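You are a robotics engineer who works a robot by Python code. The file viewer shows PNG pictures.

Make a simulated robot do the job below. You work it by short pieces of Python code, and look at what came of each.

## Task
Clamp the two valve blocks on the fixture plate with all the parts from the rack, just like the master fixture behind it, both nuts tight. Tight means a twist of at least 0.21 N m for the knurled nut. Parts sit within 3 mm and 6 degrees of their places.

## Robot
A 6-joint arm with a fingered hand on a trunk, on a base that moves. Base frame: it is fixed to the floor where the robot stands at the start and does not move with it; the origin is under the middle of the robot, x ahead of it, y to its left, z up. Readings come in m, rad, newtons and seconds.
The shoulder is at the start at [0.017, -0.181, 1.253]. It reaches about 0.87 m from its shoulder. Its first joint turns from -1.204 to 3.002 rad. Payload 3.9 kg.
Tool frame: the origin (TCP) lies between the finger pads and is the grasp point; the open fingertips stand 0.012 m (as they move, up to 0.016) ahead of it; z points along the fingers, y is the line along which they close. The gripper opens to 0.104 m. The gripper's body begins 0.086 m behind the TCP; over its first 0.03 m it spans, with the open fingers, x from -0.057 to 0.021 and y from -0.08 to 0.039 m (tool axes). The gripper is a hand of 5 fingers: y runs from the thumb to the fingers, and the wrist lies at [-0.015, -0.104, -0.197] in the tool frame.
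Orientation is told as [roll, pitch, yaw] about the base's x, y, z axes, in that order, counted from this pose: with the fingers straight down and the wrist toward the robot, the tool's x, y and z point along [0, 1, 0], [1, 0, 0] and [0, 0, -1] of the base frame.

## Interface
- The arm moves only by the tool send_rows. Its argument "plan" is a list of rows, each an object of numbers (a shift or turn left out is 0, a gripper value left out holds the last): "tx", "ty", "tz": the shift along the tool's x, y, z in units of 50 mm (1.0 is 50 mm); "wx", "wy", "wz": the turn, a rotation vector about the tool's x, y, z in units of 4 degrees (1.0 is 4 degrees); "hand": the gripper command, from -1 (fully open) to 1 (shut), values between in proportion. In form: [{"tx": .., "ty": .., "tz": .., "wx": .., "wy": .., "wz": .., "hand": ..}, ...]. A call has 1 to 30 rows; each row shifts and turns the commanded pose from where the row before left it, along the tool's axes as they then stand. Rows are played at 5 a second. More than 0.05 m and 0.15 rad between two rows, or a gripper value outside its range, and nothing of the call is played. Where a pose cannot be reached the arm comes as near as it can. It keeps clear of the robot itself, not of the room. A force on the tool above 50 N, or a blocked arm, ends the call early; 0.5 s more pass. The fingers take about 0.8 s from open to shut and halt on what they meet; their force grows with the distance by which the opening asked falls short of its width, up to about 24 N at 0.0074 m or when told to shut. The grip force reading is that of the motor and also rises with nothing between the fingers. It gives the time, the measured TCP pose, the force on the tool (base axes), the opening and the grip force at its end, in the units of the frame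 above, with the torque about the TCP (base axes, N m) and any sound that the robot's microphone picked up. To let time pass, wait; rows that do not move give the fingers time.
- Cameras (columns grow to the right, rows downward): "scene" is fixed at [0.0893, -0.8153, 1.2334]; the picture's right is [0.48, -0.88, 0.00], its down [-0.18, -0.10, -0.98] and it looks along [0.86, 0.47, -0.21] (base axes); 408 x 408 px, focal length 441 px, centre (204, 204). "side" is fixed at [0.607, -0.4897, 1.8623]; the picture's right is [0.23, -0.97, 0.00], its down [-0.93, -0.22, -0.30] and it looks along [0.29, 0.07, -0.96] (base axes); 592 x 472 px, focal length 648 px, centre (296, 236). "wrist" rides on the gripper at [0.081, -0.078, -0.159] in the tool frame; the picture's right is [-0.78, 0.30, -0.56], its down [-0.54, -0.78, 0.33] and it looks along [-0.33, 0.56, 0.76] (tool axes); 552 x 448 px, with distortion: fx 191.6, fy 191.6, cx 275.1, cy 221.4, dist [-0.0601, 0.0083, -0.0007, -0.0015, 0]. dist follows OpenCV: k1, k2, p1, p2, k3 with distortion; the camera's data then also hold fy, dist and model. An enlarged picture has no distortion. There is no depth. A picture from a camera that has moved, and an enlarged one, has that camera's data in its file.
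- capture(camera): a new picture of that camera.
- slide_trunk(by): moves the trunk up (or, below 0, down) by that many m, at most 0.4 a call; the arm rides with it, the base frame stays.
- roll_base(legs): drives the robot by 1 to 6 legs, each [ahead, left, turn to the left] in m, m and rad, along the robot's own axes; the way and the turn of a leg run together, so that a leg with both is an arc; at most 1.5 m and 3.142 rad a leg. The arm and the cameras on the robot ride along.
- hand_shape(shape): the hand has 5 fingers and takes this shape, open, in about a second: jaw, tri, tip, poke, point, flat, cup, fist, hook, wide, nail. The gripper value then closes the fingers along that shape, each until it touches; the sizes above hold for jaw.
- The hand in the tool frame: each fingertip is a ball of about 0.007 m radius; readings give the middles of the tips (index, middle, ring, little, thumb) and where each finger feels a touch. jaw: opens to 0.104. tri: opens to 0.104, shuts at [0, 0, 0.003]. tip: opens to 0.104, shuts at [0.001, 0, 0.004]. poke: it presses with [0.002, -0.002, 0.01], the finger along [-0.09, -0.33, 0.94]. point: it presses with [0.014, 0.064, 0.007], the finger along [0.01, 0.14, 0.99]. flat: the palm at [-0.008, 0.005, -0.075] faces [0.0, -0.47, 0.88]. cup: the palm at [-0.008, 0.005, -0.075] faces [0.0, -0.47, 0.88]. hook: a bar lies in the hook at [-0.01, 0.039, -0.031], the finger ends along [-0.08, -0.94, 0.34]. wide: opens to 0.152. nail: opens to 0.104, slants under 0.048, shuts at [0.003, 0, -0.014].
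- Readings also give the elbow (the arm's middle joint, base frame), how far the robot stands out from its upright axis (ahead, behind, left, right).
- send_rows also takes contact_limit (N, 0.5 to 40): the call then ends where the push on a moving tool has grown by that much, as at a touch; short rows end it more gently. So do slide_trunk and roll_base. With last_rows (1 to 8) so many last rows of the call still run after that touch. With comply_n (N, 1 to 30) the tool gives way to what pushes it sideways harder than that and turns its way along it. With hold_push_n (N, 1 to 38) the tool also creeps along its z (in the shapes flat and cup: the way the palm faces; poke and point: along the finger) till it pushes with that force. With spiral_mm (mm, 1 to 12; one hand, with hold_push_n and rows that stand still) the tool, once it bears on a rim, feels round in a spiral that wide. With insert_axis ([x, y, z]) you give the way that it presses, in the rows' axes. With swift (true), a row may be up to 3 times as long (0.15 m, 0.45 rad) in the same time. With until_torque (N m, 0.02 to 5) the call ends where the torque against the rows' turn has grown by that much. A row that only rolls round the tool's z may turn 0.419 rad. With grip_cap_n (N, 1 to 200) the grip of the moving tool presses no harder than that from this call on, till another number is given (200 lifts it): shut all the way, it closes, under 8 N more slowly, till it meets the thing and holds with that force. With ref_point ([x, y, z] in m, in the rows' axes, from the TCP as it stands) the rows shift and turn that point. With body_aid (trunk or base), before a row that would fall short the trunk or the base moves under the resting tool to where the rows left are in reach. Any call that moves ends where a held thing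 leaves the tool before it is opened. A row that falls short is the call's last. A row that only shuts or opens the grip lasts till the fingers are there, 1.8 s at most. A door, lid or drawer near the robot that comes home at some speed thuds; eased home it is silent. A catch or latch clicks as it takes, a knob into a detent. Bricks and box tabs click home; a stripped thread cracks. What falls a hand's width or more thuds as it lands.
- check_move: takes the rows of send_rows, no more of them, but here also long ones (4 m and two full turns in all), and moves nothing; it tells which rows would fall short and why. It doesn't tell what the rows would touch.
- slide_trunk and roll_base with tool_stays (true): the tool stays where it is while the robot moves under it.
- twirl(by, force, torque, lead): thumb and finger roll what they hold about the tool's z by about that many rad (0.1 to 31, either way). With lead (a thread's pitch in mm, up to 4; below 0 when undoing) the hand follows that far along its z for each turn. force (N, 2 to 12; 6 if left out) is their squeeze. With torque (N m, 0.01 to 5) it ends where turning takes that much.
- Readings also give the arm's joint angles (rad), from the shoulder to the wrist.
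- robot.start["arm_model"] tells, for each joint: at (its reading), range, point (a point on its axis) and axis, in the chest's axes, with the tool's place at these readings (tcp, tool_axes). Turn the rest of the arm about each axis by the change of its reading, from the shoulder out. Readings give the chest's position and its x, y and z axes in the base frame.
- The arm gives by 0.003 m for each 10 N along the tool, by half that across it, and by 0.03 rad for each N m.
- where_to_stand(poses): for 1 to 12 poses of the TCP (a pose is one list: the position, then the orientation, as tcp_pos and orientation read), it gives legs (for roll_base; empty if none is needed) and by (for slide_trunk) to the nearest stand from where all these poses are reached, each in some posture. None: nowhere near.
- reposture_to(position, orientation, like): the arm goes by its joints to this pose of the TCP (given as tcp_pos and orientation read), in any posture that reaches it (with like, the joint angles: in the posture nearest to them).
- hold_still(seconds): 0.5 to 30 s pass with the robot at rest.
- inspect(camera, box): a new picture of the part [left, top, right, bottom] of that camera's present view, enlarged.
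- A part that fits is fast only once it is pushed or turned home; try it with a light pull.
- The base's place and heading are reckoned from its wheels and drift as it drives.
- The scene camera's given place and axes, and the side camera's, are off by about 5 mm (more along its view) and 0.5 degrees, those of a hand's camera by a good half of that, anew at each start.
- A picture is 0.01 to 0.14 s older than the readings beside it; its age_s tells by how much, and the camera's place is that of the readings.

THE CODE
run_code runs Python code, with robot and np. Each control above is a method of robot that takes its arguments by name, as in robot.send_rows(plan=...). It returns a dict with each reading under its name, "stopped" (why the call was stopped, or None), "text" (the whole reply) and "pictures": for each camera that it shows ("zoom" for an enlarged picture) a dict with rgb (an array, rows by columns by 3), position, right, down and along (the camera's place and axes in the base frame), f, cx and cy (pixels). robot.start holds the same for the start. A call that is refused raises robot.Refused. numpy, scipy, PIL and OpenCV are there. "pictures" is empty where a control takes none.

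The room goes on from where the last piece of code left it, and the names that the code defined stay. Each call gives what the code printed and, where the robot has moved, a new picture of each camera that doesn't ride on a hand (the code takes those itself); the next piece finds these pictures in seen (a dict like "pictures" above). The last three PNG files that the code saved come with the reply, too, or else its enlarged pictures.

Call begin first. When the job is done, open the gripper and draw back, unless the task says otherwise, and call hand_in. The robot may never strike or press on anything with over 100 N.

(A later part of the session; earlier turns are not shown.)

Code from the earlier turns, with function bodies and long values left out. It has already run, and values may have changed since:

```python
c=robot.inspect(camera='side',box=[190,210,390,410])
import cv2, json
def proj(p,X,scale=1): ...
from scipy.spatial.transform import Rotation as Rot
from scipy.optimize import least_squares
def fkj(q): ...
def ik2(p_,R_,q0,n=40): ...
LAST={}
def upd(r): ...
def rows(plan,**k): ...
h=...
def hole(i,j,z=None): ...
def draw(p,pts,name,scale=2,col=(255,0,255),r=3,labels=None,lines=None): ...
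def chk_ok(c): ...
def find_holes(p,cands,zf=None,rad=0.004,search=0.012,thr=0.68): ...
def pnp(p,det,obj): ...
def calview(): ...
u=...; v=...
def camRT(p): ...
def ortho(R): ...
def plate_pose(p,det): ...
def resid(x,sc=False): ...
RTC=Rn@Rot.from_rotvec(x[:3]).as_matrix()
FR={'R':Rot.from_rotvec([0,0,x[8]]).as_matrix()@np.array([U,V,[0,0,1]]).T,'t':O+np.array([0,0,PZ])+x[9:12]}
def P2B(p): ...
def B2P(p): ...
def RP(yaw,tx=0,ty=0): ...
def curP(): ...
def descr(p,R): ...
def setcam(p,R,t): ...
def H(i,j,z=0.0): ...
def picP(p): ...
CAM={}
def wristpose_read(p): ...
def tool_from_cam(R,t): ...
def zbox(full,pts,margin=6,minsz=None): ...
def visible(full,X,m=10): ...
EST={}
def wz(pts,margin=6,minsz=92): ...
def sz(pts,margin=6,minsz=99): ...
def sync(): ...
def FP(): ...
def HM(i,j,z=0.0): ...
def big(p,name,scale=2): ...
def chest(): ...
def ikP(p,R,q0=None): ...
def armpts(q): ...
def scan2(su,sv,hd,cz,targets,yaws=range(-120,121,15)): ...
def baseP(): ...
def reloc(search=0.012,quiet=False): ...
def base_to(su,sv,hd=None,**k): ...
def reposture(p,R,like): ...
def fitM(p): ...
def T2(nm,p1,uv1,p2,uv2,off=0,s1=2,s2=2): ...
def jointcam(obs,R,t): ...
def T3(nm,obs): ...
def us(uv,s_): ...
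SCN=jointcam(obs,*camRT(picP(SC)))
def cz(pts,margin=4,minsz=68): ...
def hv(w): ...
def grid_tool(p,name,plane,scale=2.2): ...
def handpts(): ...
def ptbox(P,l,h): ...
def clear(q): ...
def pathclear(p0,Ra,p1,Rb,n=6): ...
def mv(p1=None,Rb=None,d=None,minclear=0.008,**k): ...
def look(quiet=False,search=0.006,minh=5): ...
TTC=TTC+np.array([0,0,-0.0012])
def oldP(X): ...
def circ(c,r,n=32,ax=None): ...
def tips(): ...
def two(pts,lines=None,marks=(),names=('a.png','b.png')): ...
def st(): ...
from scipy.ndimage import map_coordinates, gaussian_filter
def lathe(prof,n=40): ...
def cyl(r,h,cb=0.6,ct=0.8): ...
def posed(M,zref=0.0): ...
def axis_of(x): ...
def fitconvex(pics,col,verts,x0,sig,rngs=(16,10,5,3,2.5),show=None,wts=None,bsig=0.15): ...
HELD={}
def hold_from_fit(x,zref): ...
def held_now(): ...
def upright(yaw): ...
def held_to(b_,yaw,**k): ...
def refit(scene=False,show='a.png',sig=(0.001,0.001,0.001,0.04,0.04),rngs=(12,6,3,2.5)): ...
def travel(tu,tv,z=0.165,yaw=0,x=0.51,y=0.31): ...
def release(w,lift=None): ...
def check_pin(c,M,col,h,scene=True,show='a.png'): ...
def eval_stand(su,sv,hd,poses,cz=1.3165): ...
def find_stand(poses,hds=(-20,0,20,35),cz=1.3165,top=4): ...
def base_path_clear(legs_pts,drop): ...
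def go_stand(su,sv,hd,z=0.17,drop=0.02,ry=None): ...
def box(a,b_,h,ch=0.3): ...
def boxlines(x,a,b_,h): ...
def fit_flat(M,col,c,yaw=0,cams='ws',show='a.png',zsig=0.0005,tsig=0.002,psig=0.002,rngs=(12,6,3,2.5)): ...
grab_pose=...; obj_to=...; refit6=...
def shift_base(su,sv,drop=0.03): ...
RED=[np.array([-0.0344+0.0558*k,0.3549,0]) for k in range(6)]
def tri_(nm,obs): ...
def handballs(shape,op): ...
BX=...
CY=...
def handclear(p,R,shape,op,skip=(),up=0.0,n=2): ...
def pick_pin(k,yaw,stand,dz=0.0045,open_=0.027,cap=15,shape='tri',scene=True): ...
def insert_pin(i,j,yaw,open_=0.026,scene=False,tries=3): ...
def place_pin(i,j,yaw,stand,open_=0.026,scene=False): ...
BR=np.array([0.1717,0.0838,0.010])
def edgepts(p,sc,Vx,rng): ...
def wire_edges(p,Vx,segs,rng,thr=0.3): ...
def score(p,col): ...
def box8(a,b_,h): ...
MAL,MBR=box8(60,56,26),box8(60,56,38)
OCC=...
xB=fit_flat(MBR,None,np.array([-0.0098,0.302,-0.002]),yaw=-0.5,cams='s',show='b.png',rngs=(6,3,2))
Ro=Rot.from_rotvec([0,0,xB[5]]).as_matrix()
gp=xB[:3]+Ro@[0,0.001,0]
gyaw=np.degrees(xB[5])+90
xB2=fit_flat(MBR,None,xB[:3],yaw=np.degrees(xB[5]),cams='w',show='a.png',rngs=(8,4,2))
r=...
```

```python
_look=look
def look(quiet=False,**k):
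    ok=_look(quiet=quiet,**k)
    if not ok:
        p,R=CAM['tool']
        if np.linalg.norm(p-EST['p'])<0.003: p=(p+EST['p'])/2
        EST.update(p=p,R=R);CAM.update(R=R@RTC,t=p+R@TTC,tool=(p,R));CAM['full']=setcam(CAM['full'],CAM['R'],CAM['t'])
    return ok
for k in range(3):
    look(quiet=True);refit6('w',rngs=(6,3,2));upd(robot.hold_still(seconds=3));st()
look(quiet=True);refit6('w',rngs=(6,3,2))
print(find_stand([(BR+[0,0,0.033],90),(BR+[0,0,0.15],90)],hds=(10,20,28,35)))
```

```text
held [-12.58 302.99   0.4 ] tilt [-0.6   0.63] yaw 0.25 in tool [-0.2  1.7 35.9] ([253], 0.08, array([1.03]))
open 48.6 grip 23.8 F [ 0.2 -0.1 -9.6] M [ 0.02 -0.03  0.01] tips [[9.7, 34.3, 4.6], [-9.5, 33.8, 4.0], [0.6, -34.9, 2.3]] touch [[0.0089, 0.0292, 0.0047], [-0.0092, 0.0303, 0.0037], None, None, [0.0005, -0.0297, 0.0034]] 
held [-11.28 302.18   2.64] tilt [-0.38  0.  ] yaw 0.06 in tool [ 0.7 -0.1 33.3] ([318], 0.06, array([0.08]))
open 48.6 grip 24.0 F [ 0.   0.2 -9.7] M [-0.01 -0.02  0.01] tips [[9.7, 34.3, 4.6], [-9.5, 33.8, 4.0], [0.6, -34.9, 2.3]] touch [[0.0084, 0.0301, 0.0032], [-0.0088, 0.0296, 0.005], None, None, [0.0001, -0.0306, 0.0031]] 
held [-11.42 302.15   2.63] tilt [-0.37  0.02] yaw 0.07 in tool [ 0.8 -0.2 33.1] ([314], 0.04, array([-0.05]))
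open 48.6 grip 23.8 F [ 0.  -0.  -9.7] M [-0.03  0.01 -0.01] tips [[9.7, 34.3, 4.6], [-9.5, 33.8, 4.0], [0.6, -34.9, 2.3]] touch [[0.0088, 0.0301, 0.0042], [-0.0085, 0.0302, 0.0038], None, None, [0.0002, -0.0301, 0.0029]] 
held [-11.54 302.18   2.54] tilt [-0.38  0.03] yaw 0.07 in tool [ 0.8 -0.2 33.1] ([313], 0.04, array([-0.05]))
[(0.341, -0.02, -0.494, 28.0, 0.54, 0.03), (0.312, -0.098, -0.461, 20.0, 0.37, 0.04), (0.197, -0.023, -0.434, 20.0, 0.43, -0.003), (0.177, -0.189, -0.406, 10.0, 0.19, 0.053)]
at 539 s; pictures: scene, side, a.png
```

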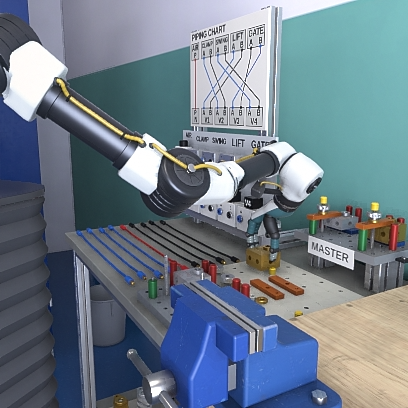

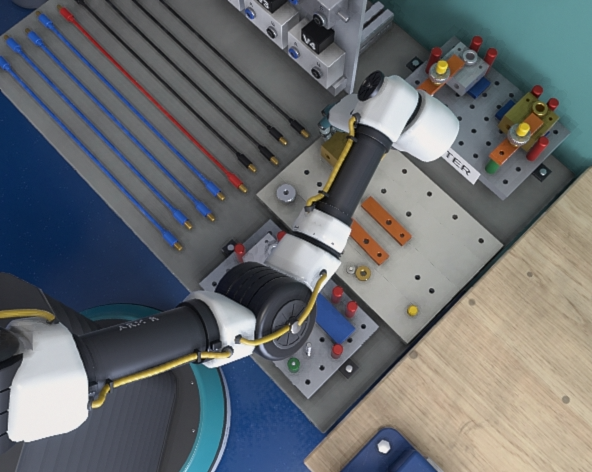

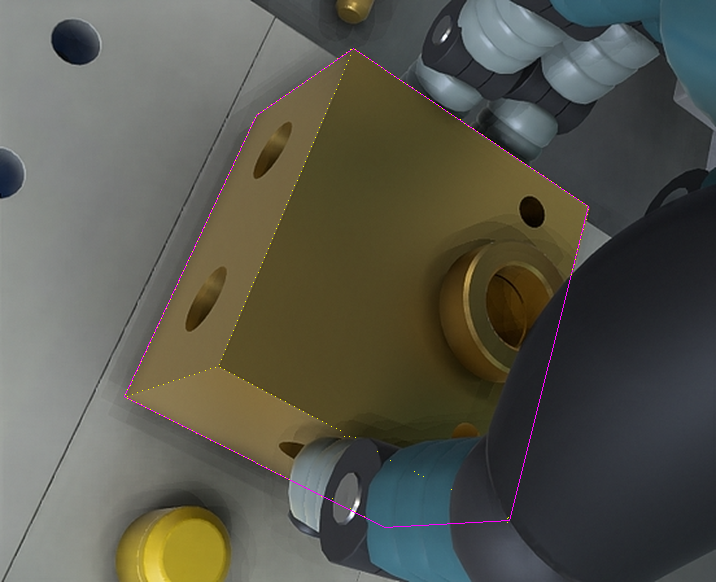

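```python
BX.pop('brass');CY.pop('bboss')
mv(d=(0,0,0.04),step=0.01)
mv(d=(0.01,-0.03,0.095),step=0.015);reloc();refit6('w',rngs=(8,4,2));st()
mv((0.0,0.20,0.175),RP(80),step=0.015,astep=0.06)
u,v,h=baseP();c=base_path_clear([(u,v,h),(-0.10,-0.465,h),(-0.10,-0.465,20)],0.035);print(c)
if c[0]>0.008:
    base_to(-0.10,-0.465,20);reloc();refit6('w',rngs=(8,4,2));st()
    obj_to(BR+[-0.002,-0.002,0.125],0,step=0.015,astep=0.06);look();refit6('w',rngs=(8,4,2));st()
    obj_to(BR+[-0.002,-0.002,0.056],0,step=0.012);look();x=refit6('w',rngs=(8,4,2));st()
```

```text
reloc 20 shift [-0.7 -0.2 -1.1] dyaw 0.14 p=[1.3 272.3 172.3] yaw=89.8 tilt=(0.0,0.3)
held [  1.51 271.33 139.02] tilt [-0.26  0.1 ] yaw -0.03 in tool [ 0.7 -0.2 33.3] ([312], 0.05, array([-0.04]))
open 48.5 grip 24.0 F [-0.3 -0.2 -9.7] M [ 0.02  0.06 -0.01] tips [[9.7, 34.3, 4.6], [-9.5, 33.8, 4.0], [0.6, -34.9, 2.3]] touch [[0.0092, 0.0301, 0.004], [-0.0093, 0.0298, 0.0046], None, None, [0.0007, -0.0296, 0.0033]] 
Traceback (most recent call last):
  File "code73", line 4, in <module>
    mv((0.0,0.20,0.175),RP(80),step=0.015,astep=0.06)
    ~~^^^^^^^^^^^^^^^^^^^^^^^^^^^^^^^^^^^^^^^^^^^^^^^
  File "code29", line 25, in mv
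    return _mv0(pt,Rb,**k)
  File "code17", line 58, in mv
    if not chk_ok(c): raise RuntimeError('check: '+c['text'].split('\nfingertips')[0])
                      ^^^^^^^^^^^^^^^^^^^^^^^^^^^^^^^^^^^^^^^^^^^^^^^^^^^^^^^^^^^^^^^^
RuntimeError: check: would fall short: row 5 (row 5: the arm can't take that pose from this posture; short by 0.016 m and 0.035 rad; the last pose is in reach with the trunk moved by -0.3 m; with body_aid the robot looks for a place from which the rows are in reach)
at 542 s; pictures: scene, side, a.png
```

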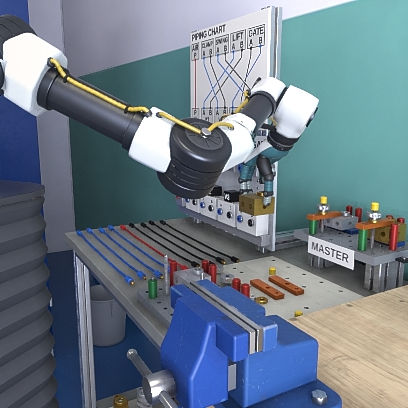

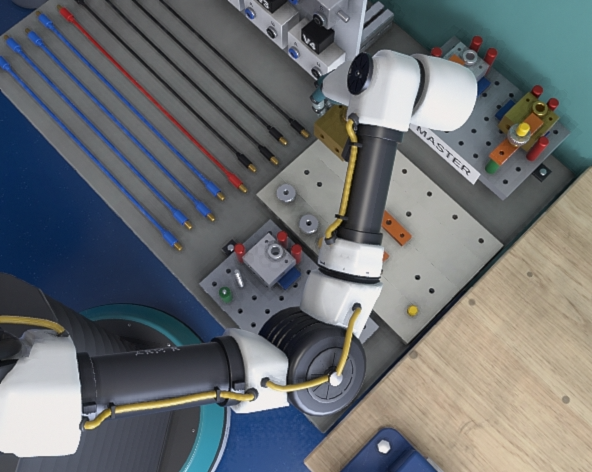

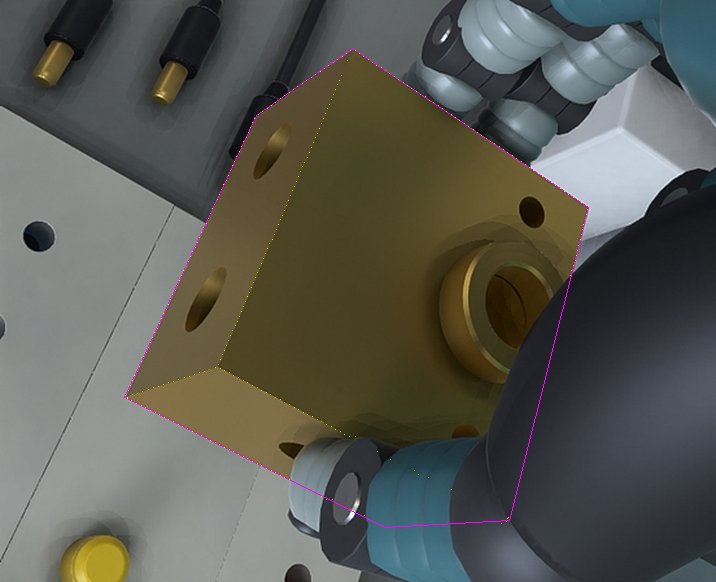

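```python
def stand_q(su,sv,hd,p,yaw,cz=1.3165):
    Rb=Rot.from_euler('z',90+hd,degrees=True).as_matrix();ch=np.array([su,sv,cz-FR['t'][2]])+Rb@np.array([-0.026,-0.0036,0]);ry=np.radians(yaw-hd)
    q,e=ik2(Rb.T@(np.array(p)-ch),Rb.T@RP(yaw),[0.4,0.3,0,1.5,0.3+0.5*ry,-1.2,-0.9*ry],40)
    J=fkj(q)[3]*np.array([3,3,3,1,1,1.])[:,None]
    return q,e,np.linalg.svd(J)[1][-1],Rb@fkj(q)[2][3]+ch
print(LAST['joint angles'],np.linalg.svd(fkj(np.array(LAST['joint angles']))[3]*np.array([3,3,3,1,1,1.])[:,None])[1][-1])
for stn in [(-0.098,-0.461,20),(-0.06,-0.48,20),(-0.02,-0.494,28),(-0.10,-0.44,15),(-0.12,-0.42,10),(-0.02,-0.53,25)]:
    print(stn,eval_stand(*stn,[(BR+[0,0,0.033],90),(BR+[0,0,0.15],90)]))
    for z in (0.043,0.16):
        q,e,sv_,el=stand_q(*stn,(BR[0],BR[1],z),90);print('   ',q.round(2),round(e,4),round(sv_,3),el.round(3))
```

```text
[0.417, 0.997, 0.0, 1.559, 1.506, -1.576, -0.855] 0.20427665750863058
(-0.098, -0.461, 20) (np.float64(0.37437771880292403), np.float64(0.03960103978712855))
    [ 0.28  0.85  0.    1.39  1.45 -1.57 -1.31] 0.0 0.231 [ 0.27  -0.218  0.249]
    [ 0.33  1.05  0.    1.58  1.66 -1.63 -1.09] 0.0002 0.195 [ 0.309 -0.212  0.306]
(-0.06, -0.48, 20) (np.float64(0.27096476891624866), np.float64(0.025609051969119764))
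    [ 0.38  0.73  0.    1.35  1.32 -1.62 -1.28] 0.0 0.248 [ 0.271 -0.218  0.233]
    [ 0.46  0.88  0.    1.55  1.5  -1.74 -1.04] 0.0 0.234 [ 0.305 -0.206  0.276]
(-0.02, -0.494, 28) (np.float64(0.5333784048256194), np.float64(0.029834650763481352))
    [ 0.2   0.89  0.    1.46  1.47 -1.44 -1.17] 0.0 0.233 [ 0.327 -0.213  0.254]
    [ 0.24  1.13  0.    1.64  1.69 -1.47 -0.97] 0.0002 0.173 [ 0.368 -0.202  0.321]
(-0.1, -0.44, 15) (np.float64(0.25590143873372795), np.float64(0.031556551366361096))
    [ 0.34  0.74  0.    1.42  1.35 -1.66 -1.31] 0.0 0.257 [ 0.258 -0.217  0.23 ]
    [ 0.41  0.91  0.    1.62  1.55 -1.75 -1.07] 0.0 0.233 [ 0.294 -0.207  0.276]
(-0.12, -0.42, 10) (np.float64(0.15265016826203803), np.float64(0.04458674554017862))
    [ 0.39  0.66  0.    1.41  1.28 -1.74 -1.35] 0.0004 0.266 [ 0.233 -0.214  0.221]
    [ 0.48  0.8   0.    1.61  1.48 -1.85 -1.1 ] 0.0 0.255 [ 0.267 -0.203  0.261]
(-0.02, -0.53, 25) (np.float64(0.25102125448738355), np.float64(0.03523229355766386))
    [ 0.5   0.7   0.    1.18  1.25 -1.61 -1.31] 0.0 0.218 [ 0.268 -0.218  0.243]
    [ 0.56  0.83  0.    1.4   1.39 -1.76 -1.07] 0.0 0.23 [ 0.297 -0.207  0.278]
at 542 s; pictures: none, as the robot has not moved
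```

```python
u,v,h=baseP();c=base_path_clear([(u,v,h),(-0.095,-0.465,h),(-0.095,-0.465,20)],0.035);print(c)
if c[0]>0.008:
    base_to(-0.095,-0.465,20);reloc();refit6('w',rngs=(8,4,2));st()
    obj_to(BR+[-0.002,0.015,0.11],0,step=0.015,astep=0.06);look();refit6('w',rngs=(8,4,2));st()
    obj_to(BR+[-0.002,-0.002,0.085],0,step=0.012);look(quiet=True)
    obj_to(BR+[-0.002,-0.002,0.056],0,step=0.012);look();x=refit6('w',rngs=(8,4,2));st()
```

```text
(0.05, 'valves', 4)
base [-0.094 -0.461 19.852] p=[178.2 121.4 172.1] yaw=74.5 tilt=(0.1,0.1)
reloc 16 shift [-2.   0.7 -0.5] dyaw -0.08 p=[180.0 120.3 172.5] yaw=74.5 tilt=(-0.0,0.1)
held [180.21 119.53 139.06] tilt [0.11 0.13] yaw -15.36 in tool [ 0.7 -0.4 33.4] ([315], 0.09, array([-0.02]))
open 48.5 grip 23.6 F [ 0.3  0.1 -9.1] M [-0.01 -0.02 -0.04] tips [[9.7, 34.3, 4.6], [-9.5, 33.8, 4.0], [0.6, -34.9, 2.3]] touch [[0.0087, 0.0305, 0.0036], [-0.0081, 0.0308, 0.0039], None, None, [0.0, -0.0302, 0.0034]] 
look True 16 sig 0.14 p=[169.3 99.7 153.6] yaw=90.0 tilt=(-0.1,0.1) vs read [-0.6 -0.   0.4]
held [169.76  99.08 120.22] tilt [0.19 0.11] yaw 0.06 in tool [ 0.6 -0.5 33.4] ([315], 0.07, array([0.]))
open 48.5 grip 23.6 F [-0.2  0.3 -9.2] M [ 0.05  0.04 -0.01] tips [[9.7, 34.3, 4.6], [-9.5, 33.8, 4.0], [0.6, -34.9, 2.3]] touch [[0.0095, 0.0301, 0.0033], [-0.0095, 0.0298, 0.0044], None, None, [-0.0002, -0.0302, 0.0039]] 
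look True 14 sig 0.16 p=[169.4 82.3 99.1] yaw=89.9 tilt=(-0.0,-0.1) vs read [-0.4 -0.7 -0.7]
held [170.14  81.62  65.84] tilt [0.94 0.23] yaw -0.50 in tool [ 0.7 -0.8 33.3] ([313], 0.06, array([-0.04]))
open 48.5 grip 23.7 F [-0.   0.2 -9.4] M [-0.   -0.04  0.  ] tips [[7.0, 34.8, 3.9], [-8.6, 32.7, 4.0], [1.0, -34.9, 2.5]] touch [[0.0074, 0.028, 0.0035], [-0.0084, 0.0287, 0.0034], None, None, [0.0008, -0.0312, 0.0025]]
at 548 s; pictures: scene, side, a.png
```

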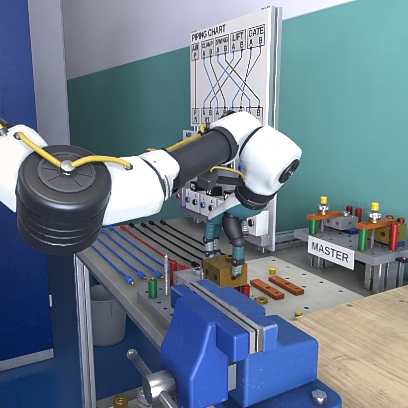

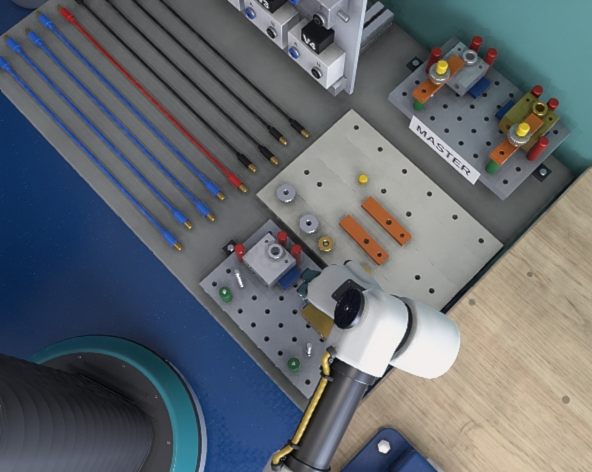

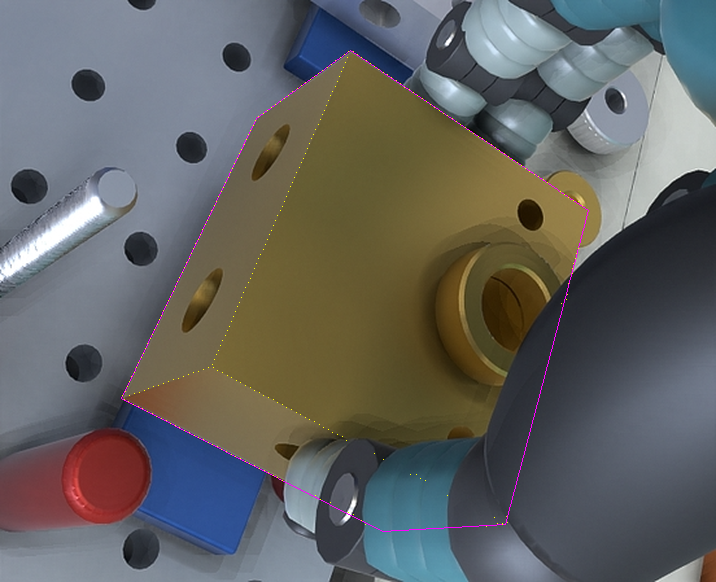

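```python
r=obj_to(BR+[-0.0022,-0.002,0.03],0,step=0.005,contact_limit=3);look(quiet=True);x=refit6('w',rngs=(8,4,2))
if not r['stopped']:
    r=obj_to(BR+[-0.002,-0.0018,0.0025],0,step=0.004,contact_limit=3);look();x=refit6('w',rngs=(8,4,2));st()
if not r['stopped']:
    r=mv(d=(0.8*(BR[0]-x[0]),0.8*(BR[1]-x[1]),-0.0005),step=0.001,contact_limit=2.5);look(quiet=True);x=refit6('w',rngs=(6,3,2));st()
```

```text
held [169.6   81.9   39.84] tilt [-0.11 -0.21] yaw 0.83 in tool [ 0.1 -0.6 33.5] ([319], 0.09, array([0.02]))
look True 11 sig 0.09 p=[168.5 83.0 46.5] yaw=89.4 tilt=(-0.2,1.1) vs read [-0.4 -0.5  0.4]
held [169.01  81.87  13.11] tilt [-0.13  0.53] yaw -0.06 in tool [ 0.5 -0.7 33.4] ([288], 0.08, array([-0.14]))
open 48.1 grip 24.2 F [ 0.1  0.6 -9.1] M [0.02 0.01 0.  ] tips [[8.3, 33.0, 3.1], [-8.2, 34.3, 4.0], [-0.1, -34.0, 3.1]] touch [[0.0076, 0.0284, 0.0037], [-0.0082, 0.0289, 0.004], None, None, [0.0004, -0.0311, 0.0023]] 
held [171.65  82.82  12.33] tilt [-0.25  0.51] yaw -1.13 in tool [ 1.  -0.7 33.5] ([292], 0.09, array([-0.04]))
open 48.1 grip 24.4 F [ 0.  -0.4 -9.5] M [ 0.01 -0.02  0.01] tips [[8.6, 34.1, 3.9], [-8.0, 33.2, 4.1], [0.3, -34.6, 2.9]] touch [[0.0078, 0.029, 0.0041], [-0.0076, 0.0296, 0.0048], None, None, [0.0019, -0.0308, 0.0024]]
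at 553 s; pictures: scene, side, a.png
```

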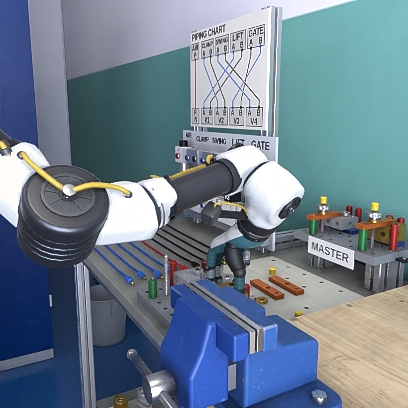

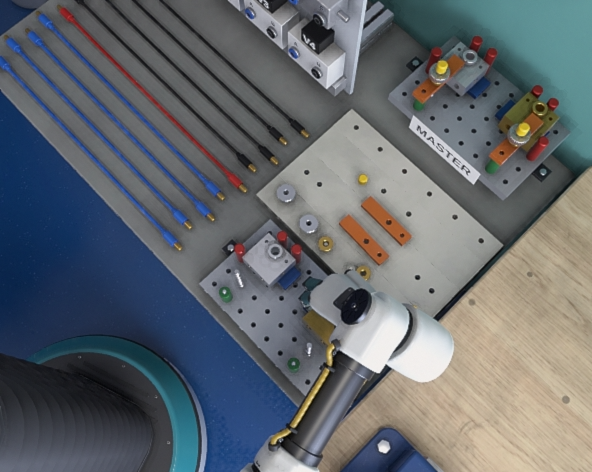

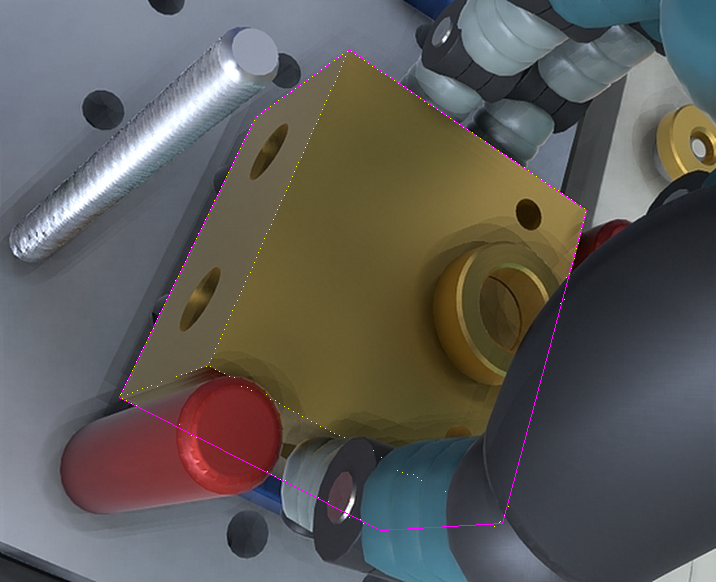

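```python
r=mv(d=(0,0.0010,-0.0003),Rb=Rot.from_euler('z',0.6,degrees=True).as_matrix()@EST['R']);look(quiet=True);x=refit6('w',rngs=(6,3,2));st()
r=mv(d=(0,0,-0.007),step=0.001,contact_limit=8);look(quiet=True);x=refit6('w',rngs=(6,3,2));st()
```

```text
held [171.24  84.47  12.02] tilt [-0.09  0.28] yaw -0.65 in tool [ 1.  -0.5 33.9] ([292], 0.1, array([0.26]))
open 48.1 grip 24.1 F [ 0.   0.1 -9.6] M [ 0.01 -0.02  0.01] tips [[8.6, 34.1, 3.9], [-8.0, 33.2, 4.1], [0.3, -34.6, 2.9]] touch [[0.0081, 0.0294, 0.0046], [-0.0084, 0.0282, 0.0046], None, None, [0.0004, -0.0311, 0.0031]] 
STOPPED: stopped in row 7: the force on the tool changed by as much as was asked; the commanded pose now lies on the row's line, as far along as the tool got p=[171.2 86.1 43.0] yaw=90.0 tilt=(0.1,0.9) F [-0.8 -0.2 -7.6]
held [171.33  84.5    9.49] tilt [-0.13 -0.03] yaw 0.44 in tool [ 0.3 -0.5 34. ] ([290], 0.1, array([0.47]))
open 47.9 grip 23.7 F [-0.8 -0.2 -7.6] M [ 0.   -0.06  0.01] tips [[9.4, 32.6, 3.9], [-8.1, 34.2, 4.2], [-0.1, -35.5, 2.6]] touch [[0.0091, 0.0296, 0.0037], [-0.0073, 0.0287, 0.004], None, None, [0.0004, -0.031, 0.0027]]
at 556 s; pictures: scene, side, a.png
```

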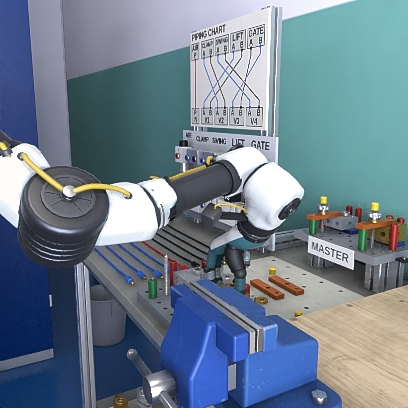

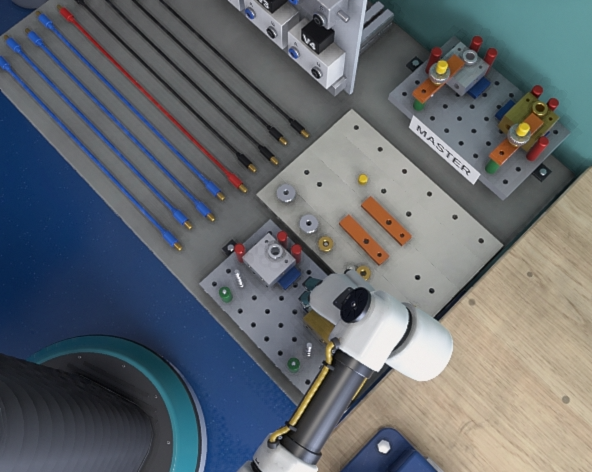

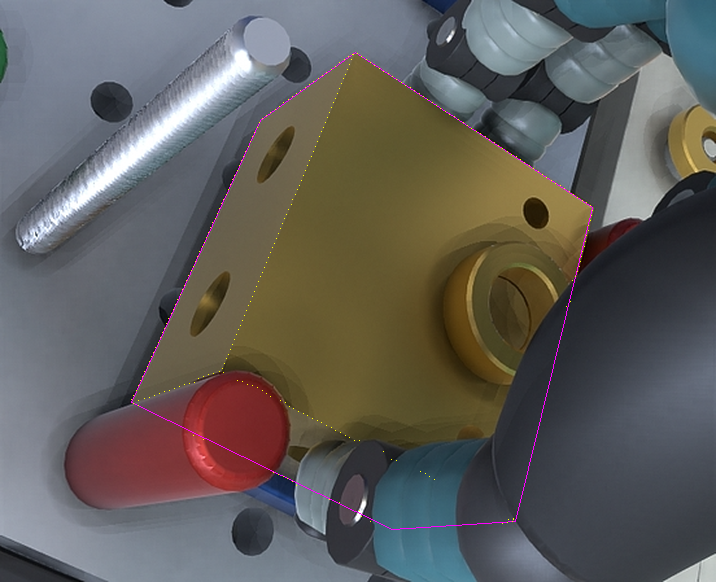

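```python
mv(d=(0,0,-0.002),step=0.001);st()
release(0.068)
mv(d=(0,0,0.02),step=0.005,contact_limit=3);mv(d=(0,0,0.03),step=0.01);look()
xBR=fit_flat(MBR,None,np.r_[x[:2],0.01],yaw=0,cams='w',show='a.png',rngs=(6,3,2),tsig=0.01)
BX['brassR']=([0.141,0.055,0],[0.202,0.112,0.048]);CY['bbossR']=(0.172,0.098,0.0105,0.056)
OCC|={(5,2),(6,2)}
mv(d=(0,0.02,0.06))
go_stand(-0.20,-0.38,0)
# straps: local frame origin under the big hole, +y toward the nose
MST=box8(22,93,10)+np.array([0,0.005,0])
SF=np.array([0.1187,0.2196,-0.002]);SB=np.array([0.1215,0.268,-0.002])
mv((0.19,0.22,0.14),RP(0));look()
xSF=fit_flat(MST,None,SF,yaw=88,cams='w',show='b.png',rngs=(6,3,2),zsig=0.0001)
xSB=fit_flat(MST,None,SB,yaw=89,cams='w',show='c.png',rngs=(6,3,2),zsig=0.0001)
```

```text
open 48.2 grip 24.2 F [-0.6  0.3 -2.5] M [-0.01 -0.01  0.02] tips [[9.4, 32.6, 3.9], [-8.1, 34.2, 4.2], [0.3, -34.9, 3.2]] touch [[0.0091, 0.0285, 0.0045], [-0.008, 0.0296, 0.0038], None, None, [0.0013, -0.0313, 0.0033]] 
open 67.4 grip 0.1 F [-0.   0.1 -1.5] M [ 0.02 -0.02  0.01] tips [[9.5, 41.6, 3.9], [-7.6, 41.1, 3.4], [0.3, -41.8, 3.4]] touch None 
look True 12 sig 0.19 p=[171.1 85.1 91.6] yaw=89.9 tilt=(-0.0,0.6) vs read [-0.8 -0.6  0.9]
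at [171.98  84.44   9.84] tilt [-0.01 -0.05] yaw -0.46 ([358], 0.07, array([0.08]))
base [-0.195 -0.382 -0.52 ] p=[84.0 129.9 168.2] yaw=44.7 tilt=(0.3,0.2)
look True 23 sig 0.05 p=[188.8 220.7 139.2] yaw=0.2 tilt=(0.1,-0.0) vs read [-0.6  0.1  1.1]
at [118.23 219.39  -1.96] tilt [-0.08  0.  ] yaw 87.65 ([343], 0.08, array([-0.64]))
at [121.15 268.12  -2.  ] tilt [ 0.29 -0.02] yaw 88.74 ([306], 0.21, array([-0.61]))
at 569 s; pictures: scene, side, a.png, b.png, c.png
```

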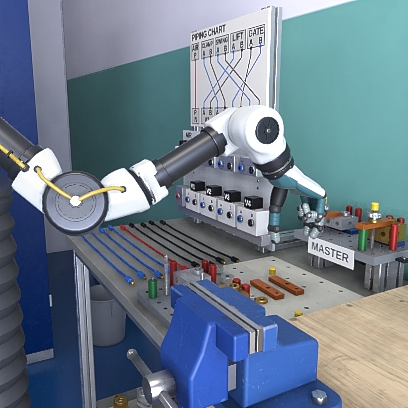

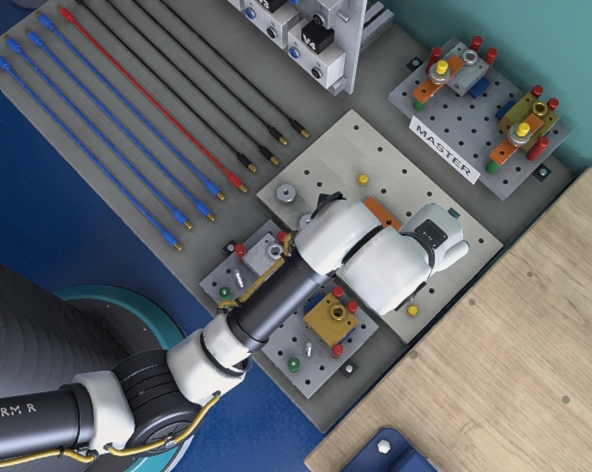

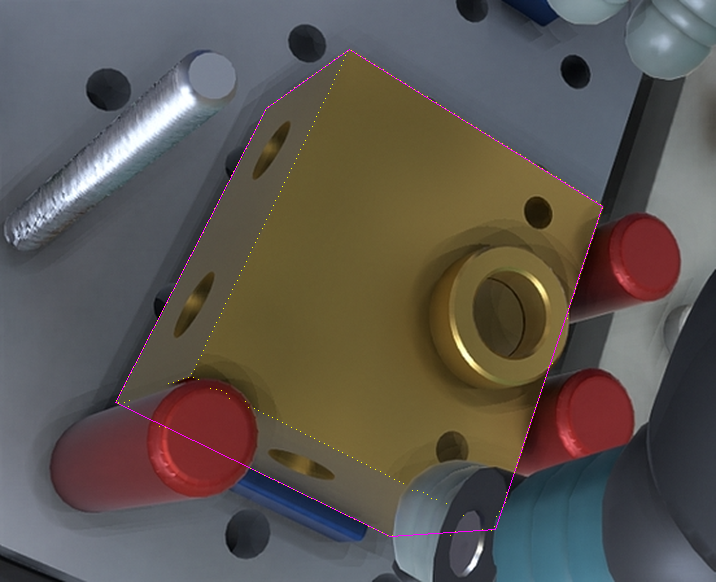

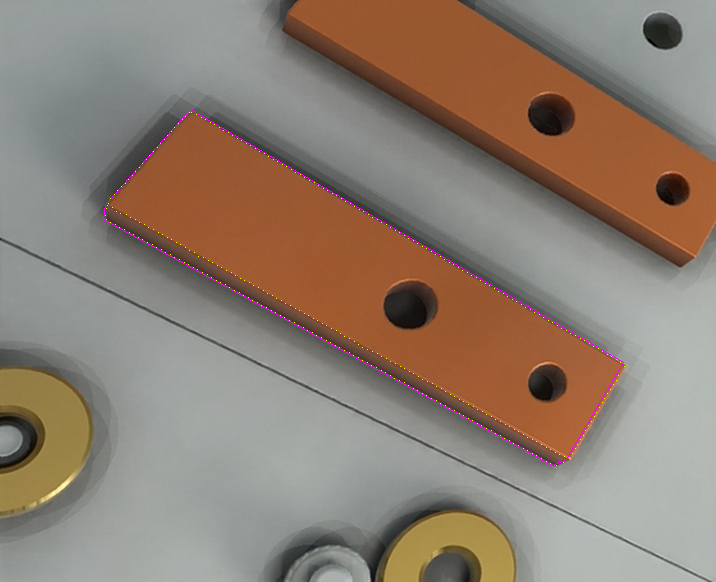

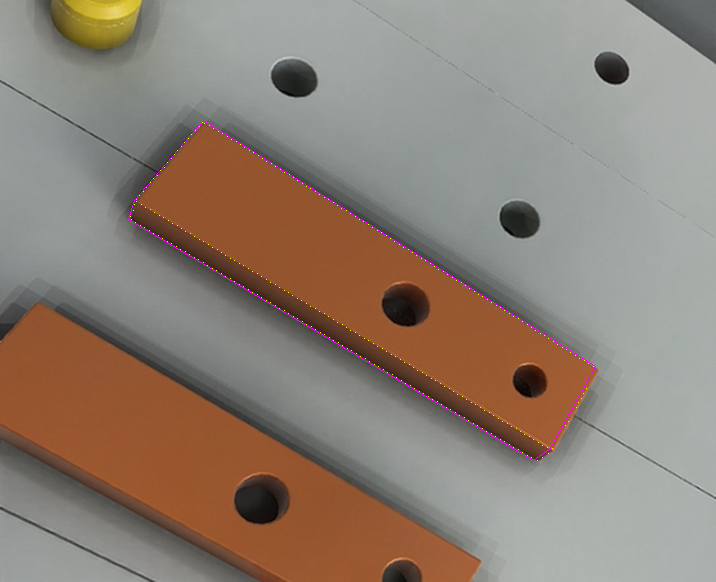

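```python
def fit_circle(p,c,r,normal=(0,0,1),rng=5,fixr=False,thr=0.4,show=None,sign=0):
    "circle in a known plane: centre (2) and radius from edges"
    c=np.array(c,float);nrm=np.array(normal,float);e1=np.cross([0,1,0],nrm);e1/=np.linalg.norm(e1);e2=np.cross(nrm,e1);n=64
    a_=np.linspace(0,2*np.pi,n,endpoint=False)
    def Vx(x): return c+x[0]*e1+x[1]*e2+(r+(0 if fixr else x[2]))*(np.cos(a_)[:,None]*e1+np.sin(a_)[:,None]*e2)
    x=np.zeros(3)
    for rg in (rng,rng*0.6,2):
        P,N,I=wire_edges(p,Vx(x),[(k,(k+1)%n) for k in range(n)],rg,thr)
        def f(y):
            uv=proj(p,Vx(y/1000));m=uv[I[:,0].astype(int)]*(1-I[:,2:3])+uv[I[:,1].astype(int)]*I[:,2:3];return np.r_[((P-m)*N).sum(1),y*0.05]
        s_=least_squares(f,x*1000,loss='cauchy',f_scale=0.5);x=s_.x/1000
    return c+x[0]*e1+x[1]*e2,r+(0 if fixr else x[2]),len(P),float(np.median(np.abs(s_.fun[:-3])))
for xs in (xSF,xSB):
    pp=wz(posed(MST)(xs));Ro=Rot.from_rotvec([0,0,xs[5]]).as_matrix()
    for ly,r_ in ((0,0.005),(-0.03,0.00375)):
        c_,rr,n_,e_=fit_circle(pp,xs[:3]+Ro@[0,ly,0.010],r_);print((Ro.T@(c_-xs[:3])*1000).round(2),round(rr*2000,2),n_,round(e_,2))
for nm,c_,r1,r2 in (('nut2',(0.0348,0.1735,0.014),0.0042,0.0145),('w1',(0.0769,0.1701,0.010),0.0058,0.0115),('w2',(0.1512,0.1796,0.004),0.0058,0.0115)):
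    pp=wz([np.array(c_)+[0.016,0.016,0],np.array(c_)-[0.016,0.016,0]])
    for r_ in (r1,r2): o=fit_circle(pp,c_,r_);print(nm,(o[0]*1000).round(2),round(o[1]*2000,2),o[2:])
big(pp,'a.png',1.5)
pp=cz([H(1,1,0.04),H(1,1,0.09)]);big(pp,'b.png',2.4)
zs=np.linspace(0.045,0.078,400);g=cv2.cvtColor(pp['rgb'],cv2.COLOR_RGB2GRAY).astype(float)
d_=(SCN[1]-H(1,1));d_[2]=0;d_/=np.linalg.norm(d_);uv=proj(pp,np.array([H(1,1,z)+0.004*d_ for z in zs]));pr_=map_coordinates(g,[uv[:,1],uv[:,0]],order=1);pr_-=gaussian_filter(pr_,20)
ps=np.arange(0.8,2.5,0.01);print('pitch',ps[np.argmax([abs(np.sum(pr_*np.exp(2j*np.pi*zs*1000/q_))) for q_ in ps])])
```

```text
[ 0.04 -0.57 10.  ] 9.5 63 0.17
[ -0.   -30.53  10.  ] 7.34 64 0.13
[-0.04 -0.62 10.  ] 9.47 64 0.17
[ -0.05 -30.61  10.  ] 7.29 64 0.09
nut2 [ 34.99 173.37  14.  ] 8.46 (60, 0.06114741669017498)
nut2 [ 34.83 173.45  14.  ] 28.83 (89, 0.1346451477556665)
w1 [ 76.99 170.11  10.  ] 10.97 (64, 0.03162547949278609)
w1 [ 76.98 170.11  10.  ] 22.86 (62, 0.05586947939756785)
w2 [151.21 179.71   4.  ] 10.92 (63, 0.025831976339713864)
w2 [151.21 179.7    4.  ] 22.76 (64, 0.054607439514846604)
pitch 2.1800000000000015
at 569 s; pictures: a.png, b.png
```

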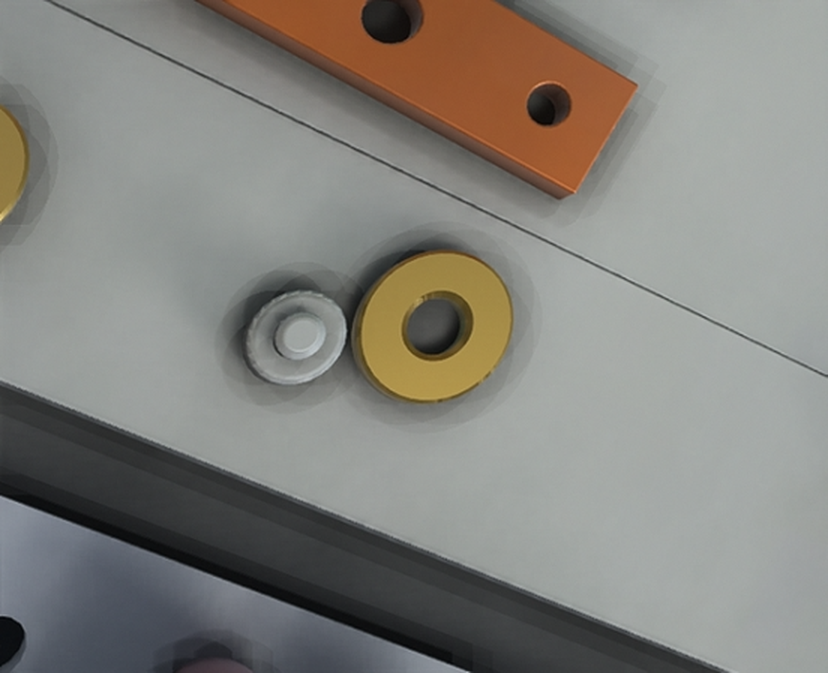

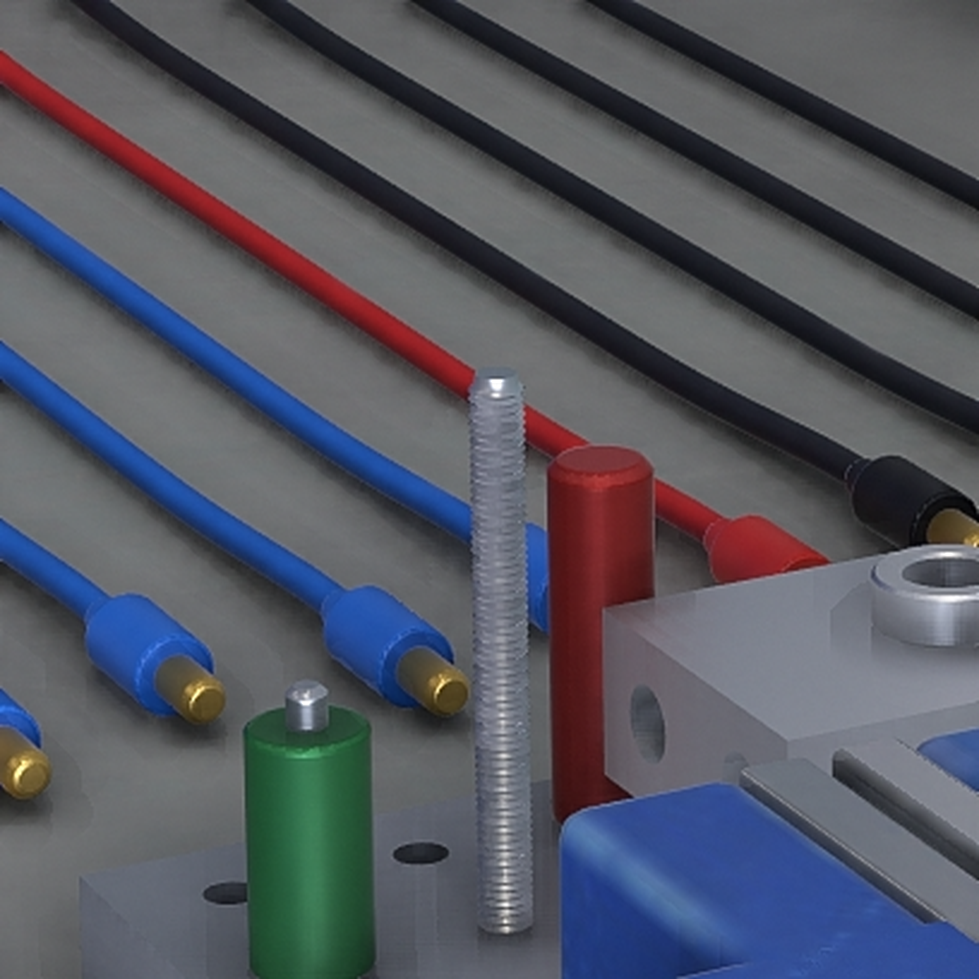

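```python
MST=box8(21.8,92.8,10)+np.array([0,0.00558,0])
def fixstrap(xs):
    x=xs.copy();x[:3]+=Rot.from_rotvec([0,0,xs[5]]).apply([0,-0.00058,0]);x[2]=-0.002;x[3:5]=0;return x
xSF,xSB=fixstrap(xSF),fixstrap(xSB)
BX['sF']=([0.066,0.207,0],[0.161,0.232,0.008])
def pick_strap(xs,ly=0.003):
    gp=xs[:3]+Rot.from_rotvec([0,0,xs[5]]).apply([0,ly,0]);yaw=np.degrees(xs[5])-90
    rows([{'hand':hv(0.030)}],grip_cap_n=12)
    print(handclear((gp[0],gp[1],0.0107),RP(yaw,1.0),'tri',30,up=0.05,n=3))
    mv((gp[0],gp[1],0.12),RP(yaw));look()
    mv((gp[0],gp[1],0.04),RP(yaw,1.0));look()
    x=fit_flat(MST,None,xs[:3],yaw=np.degrees(xs[5]),cams='w',show='b.png',rngs=(6,3,2),zsig=0.0001)
    r=mv((gp[0],gp[1],0.016),RP(yaw,1.0),step=0.006,contact_limit=3);look()
    if r['stopped']: raise RuntimeError('touched')
    r=mv((gp[0],gp[1],0.0098),RP(yaw,1.0),step=0.0015,contact_limit=2);look();st()
    HELD.clear();grab_pose(xs);HELD.update(M=MST,col=None)
    rows([{'hand':1.0}],grip_cap_n=12);st()
    r=mv(d=(0,0,0.012),step=0.003,pad=2);st();look();refit6('wc',rngs=(12,6,3,2))
pick_strap(xSB)
```

```text
[(5.8, 'sF', 1), (51.0, 'w2', 2), (54.6, 'cap1', 8)]
look True 15 sig 0.06 p=[118.9 268.1 120.6] yaw=-1.3 tilt=(0.1,0.0) vs read [-1.5  0.4  0.5]
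look True 10 sig 0.04 p=[119.3 268.7 39.5] yaw=-1.3 tilt=(0.7,-0.2) vs read [-0.9  0.3  0.6]
at [121.48 268.08  -2.02] tilt [ 0.18 -0.15] yaw 88.69 ([341], 0.19, array([-0.59]))
look True 6 sig 0.22 p=[118.1 266.7 16.1] yaw=-1.4 tilt=(1.3,0.1) vs read [ 0.4  1.  -0.8]
look True 6 sig 0.13 p=[118.8 269.2 10.7] yaw=-1.4 tilt=(0.8,-0.1) vs read [-1.9  0.5  0.3]
open 29.9 grip 0.1 F [1.  0.2 1.6] M [ 0.01  0.04 -0.01] tips [[7.6, 20.3, 3.5], [-8.0, 22.1, 4.5], [0.5, -22.7, 3.0]] touch [[0.0123, 0.0229, 0.0114], None, None, None, None] 
open 17.2 grip 12.0 F [0.1 0.8 2.3] M [0.07 0.04 0.  ] tips [[9.3, 14.9, 4.5], [-8.6, 15.6, 4.1], [0.2, -16.6, 3.7]] touch [[0.009, 0.0125, 0.0071], [-0.008, 0.0108, 0.0044], None, None, [0.0001, -0.0105, 0.0036]] 
open 16.6 grip 12.2 F [-0.3 -0.3 -0.6] M [-0.02  0.03  0.02] tips [[9.3, 14.9, 4.5], [-7.9, 15.9, 4.4], [0.2, -16.6, 3.7]] touch [[0.0084, 0.0113, 0.0037], [-0.0083, 0.0111, 0.0038], None, None, [0.0003, -0.0115, 0.003]] 
look True 6 sig 0.13 p=[119.1 268.5 21.4] yaw=-1.3 tilt=(0.8,-0.1) vs read [-0.6  0.6  1.2]
held [121.84 268.02   8.41] tilt [ 0.57 -0.51] yaw 89.14 in tool [-2.7 -0.2 13. ] ([290, 165], 0.27, array([-0.44, -1.03]))
at 579 s; pictures: scene, side, b.png, a.png
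```

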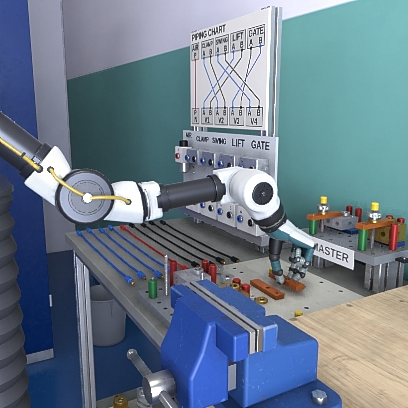

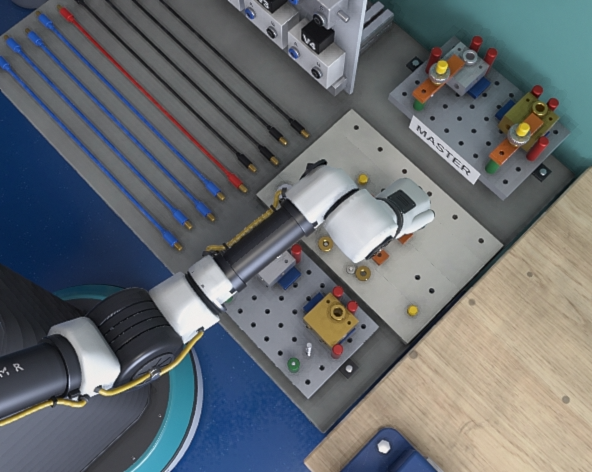

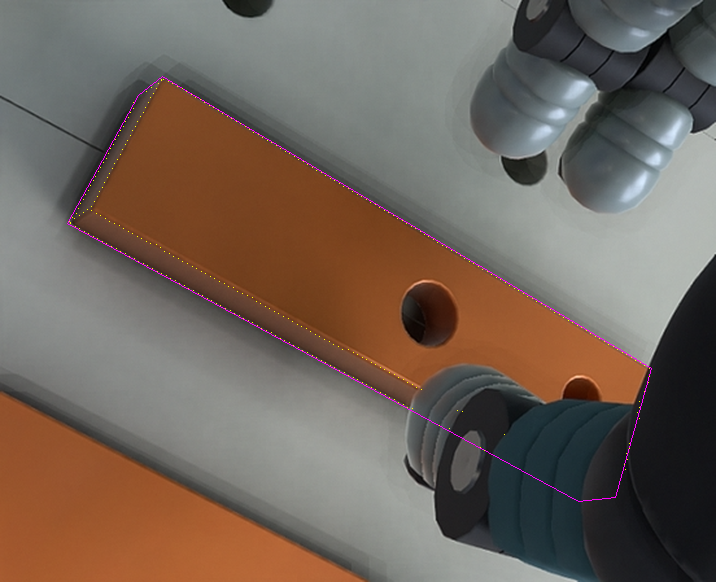

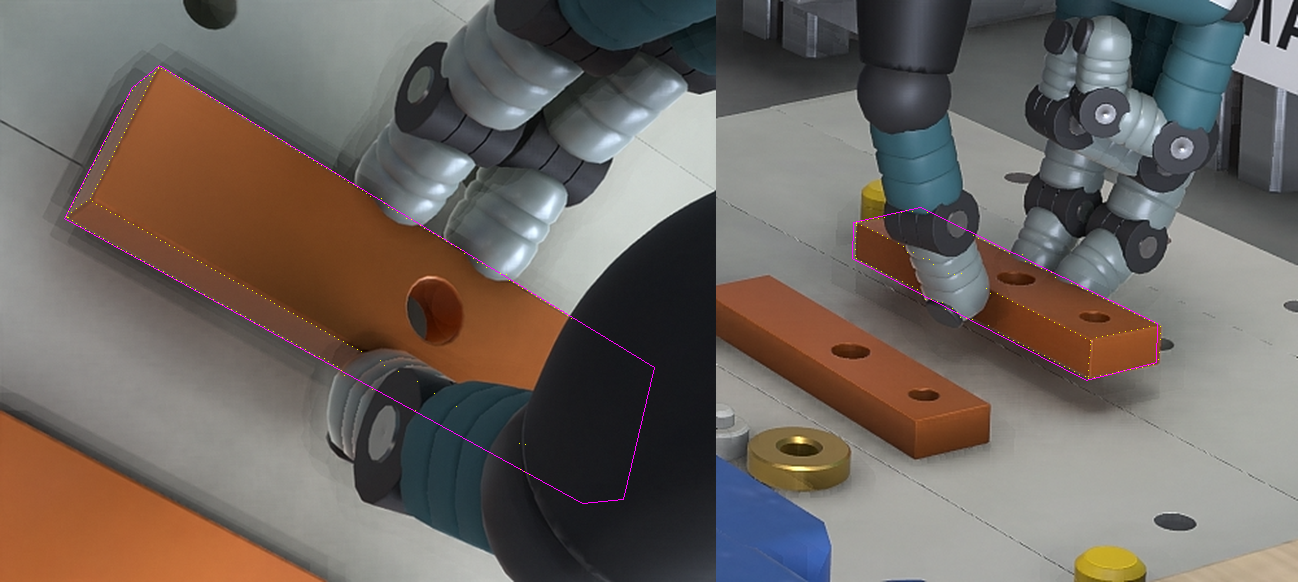

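```python
print(find_stand([((0.03,0.033,0.048),-90),((0.03,0.033,0.14),-90)],hds=(-15,0)))
print(handclear((0.03,0.033,0.049),RP(-90),'tri',30,up=0.06,n=3,skip=('stud1',)),handclear((0.18,0.033,0.061),RP(-90),'tri',30,up=0.06,n=3,skip=('stud2',)))
mv(d=(0,0,0.04),step=0.01)
go_stand(-0.29,-0.47,0,drop=0.015,ry=-40)
S1=H(1,1);S2=H(6,1)
obj_to(S1+[0,0,0.125],0,step=0.02);look();refit6('w',rngs=(10,5,2))
obj_to(S1+[0,0,0.088],0,step=0.01);look();x=refit6('wc',rngs=(8,4,2))
def holecheck(x):
    R=Rot.from_rotvec([x[3],x[4],0]).as_matrix();top=x[:3]+R@[0,0,0.010];pp=wz([top+[0.012,0.012,0],top-[0.012,0.012,0.02]])
    c_,rr,n_,e_=fit_circle(pp,top,0.00475,R[:,2]);print('hole',(c_*1000).round(2),round(rr*2000,2),n_,round(e_,2));return pp,c_
pp,c_=holecheck(x);draw(pp,[],'b.png',1.6,lines=[circ(c_,0.00475),circ(S1+[0,0,0.082],0.003),circ(S1+[0,0,0.0805],0.004)])
```

```text
[(0.282, -0.535, -0.375, -15.0, 0.3, 0.136), (0.229, -0.396, -0.474, -15.0, 0.24, 0.141), (0.225, -0.519, -0.357, -15.0, 0.24, 0.131), (0.219, -0.457, -0.395, -15.0, 0.23, 0.132)]
[(8.7, 'aluL', 7), (11.3, 'red02', 1), (16.6, 'g1', 13)] [(4.7, 'red72', 7), (8.7, 'brassR', 7), (16.6, 'g2', 13)]
base [-0.29  -0.466  0.334] p=[-5.0 38.4 170.6] yaw=-39.9 tilt=(0.2,-0.0)
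look True 11 sig 0.19 p=[32.2 33.4 137.3] yaw=-90.7 tilt=(1.4,0.0) vs read [ 1.4  1.5 -0.4]
held [ 31.6   29.82 123.73] tilt [-1.57  3.38] yaw -0.80 in tool [-3.6 -0.2 13.6] ([281], 0.23, array([-0.64]))
look True 8 sig 0.15 p=[28.5 33.3 102.0] yaw=-89.7 tilt=(-1.7,1.9) vs read [2.2 1.5 0.6]
held [28.28 30.61 89.  ] tilt [ 1.64 -0.11] yaw 0.24 in tool [-3.1 -0.6 12.9] ([287, 202], 0.28, array([-0.8 , -0.12]))
hole [28.17 30.27 99.  ] 10.04 63 0.36
at 589 s; pictures: scene, side, a.png, b.png
```

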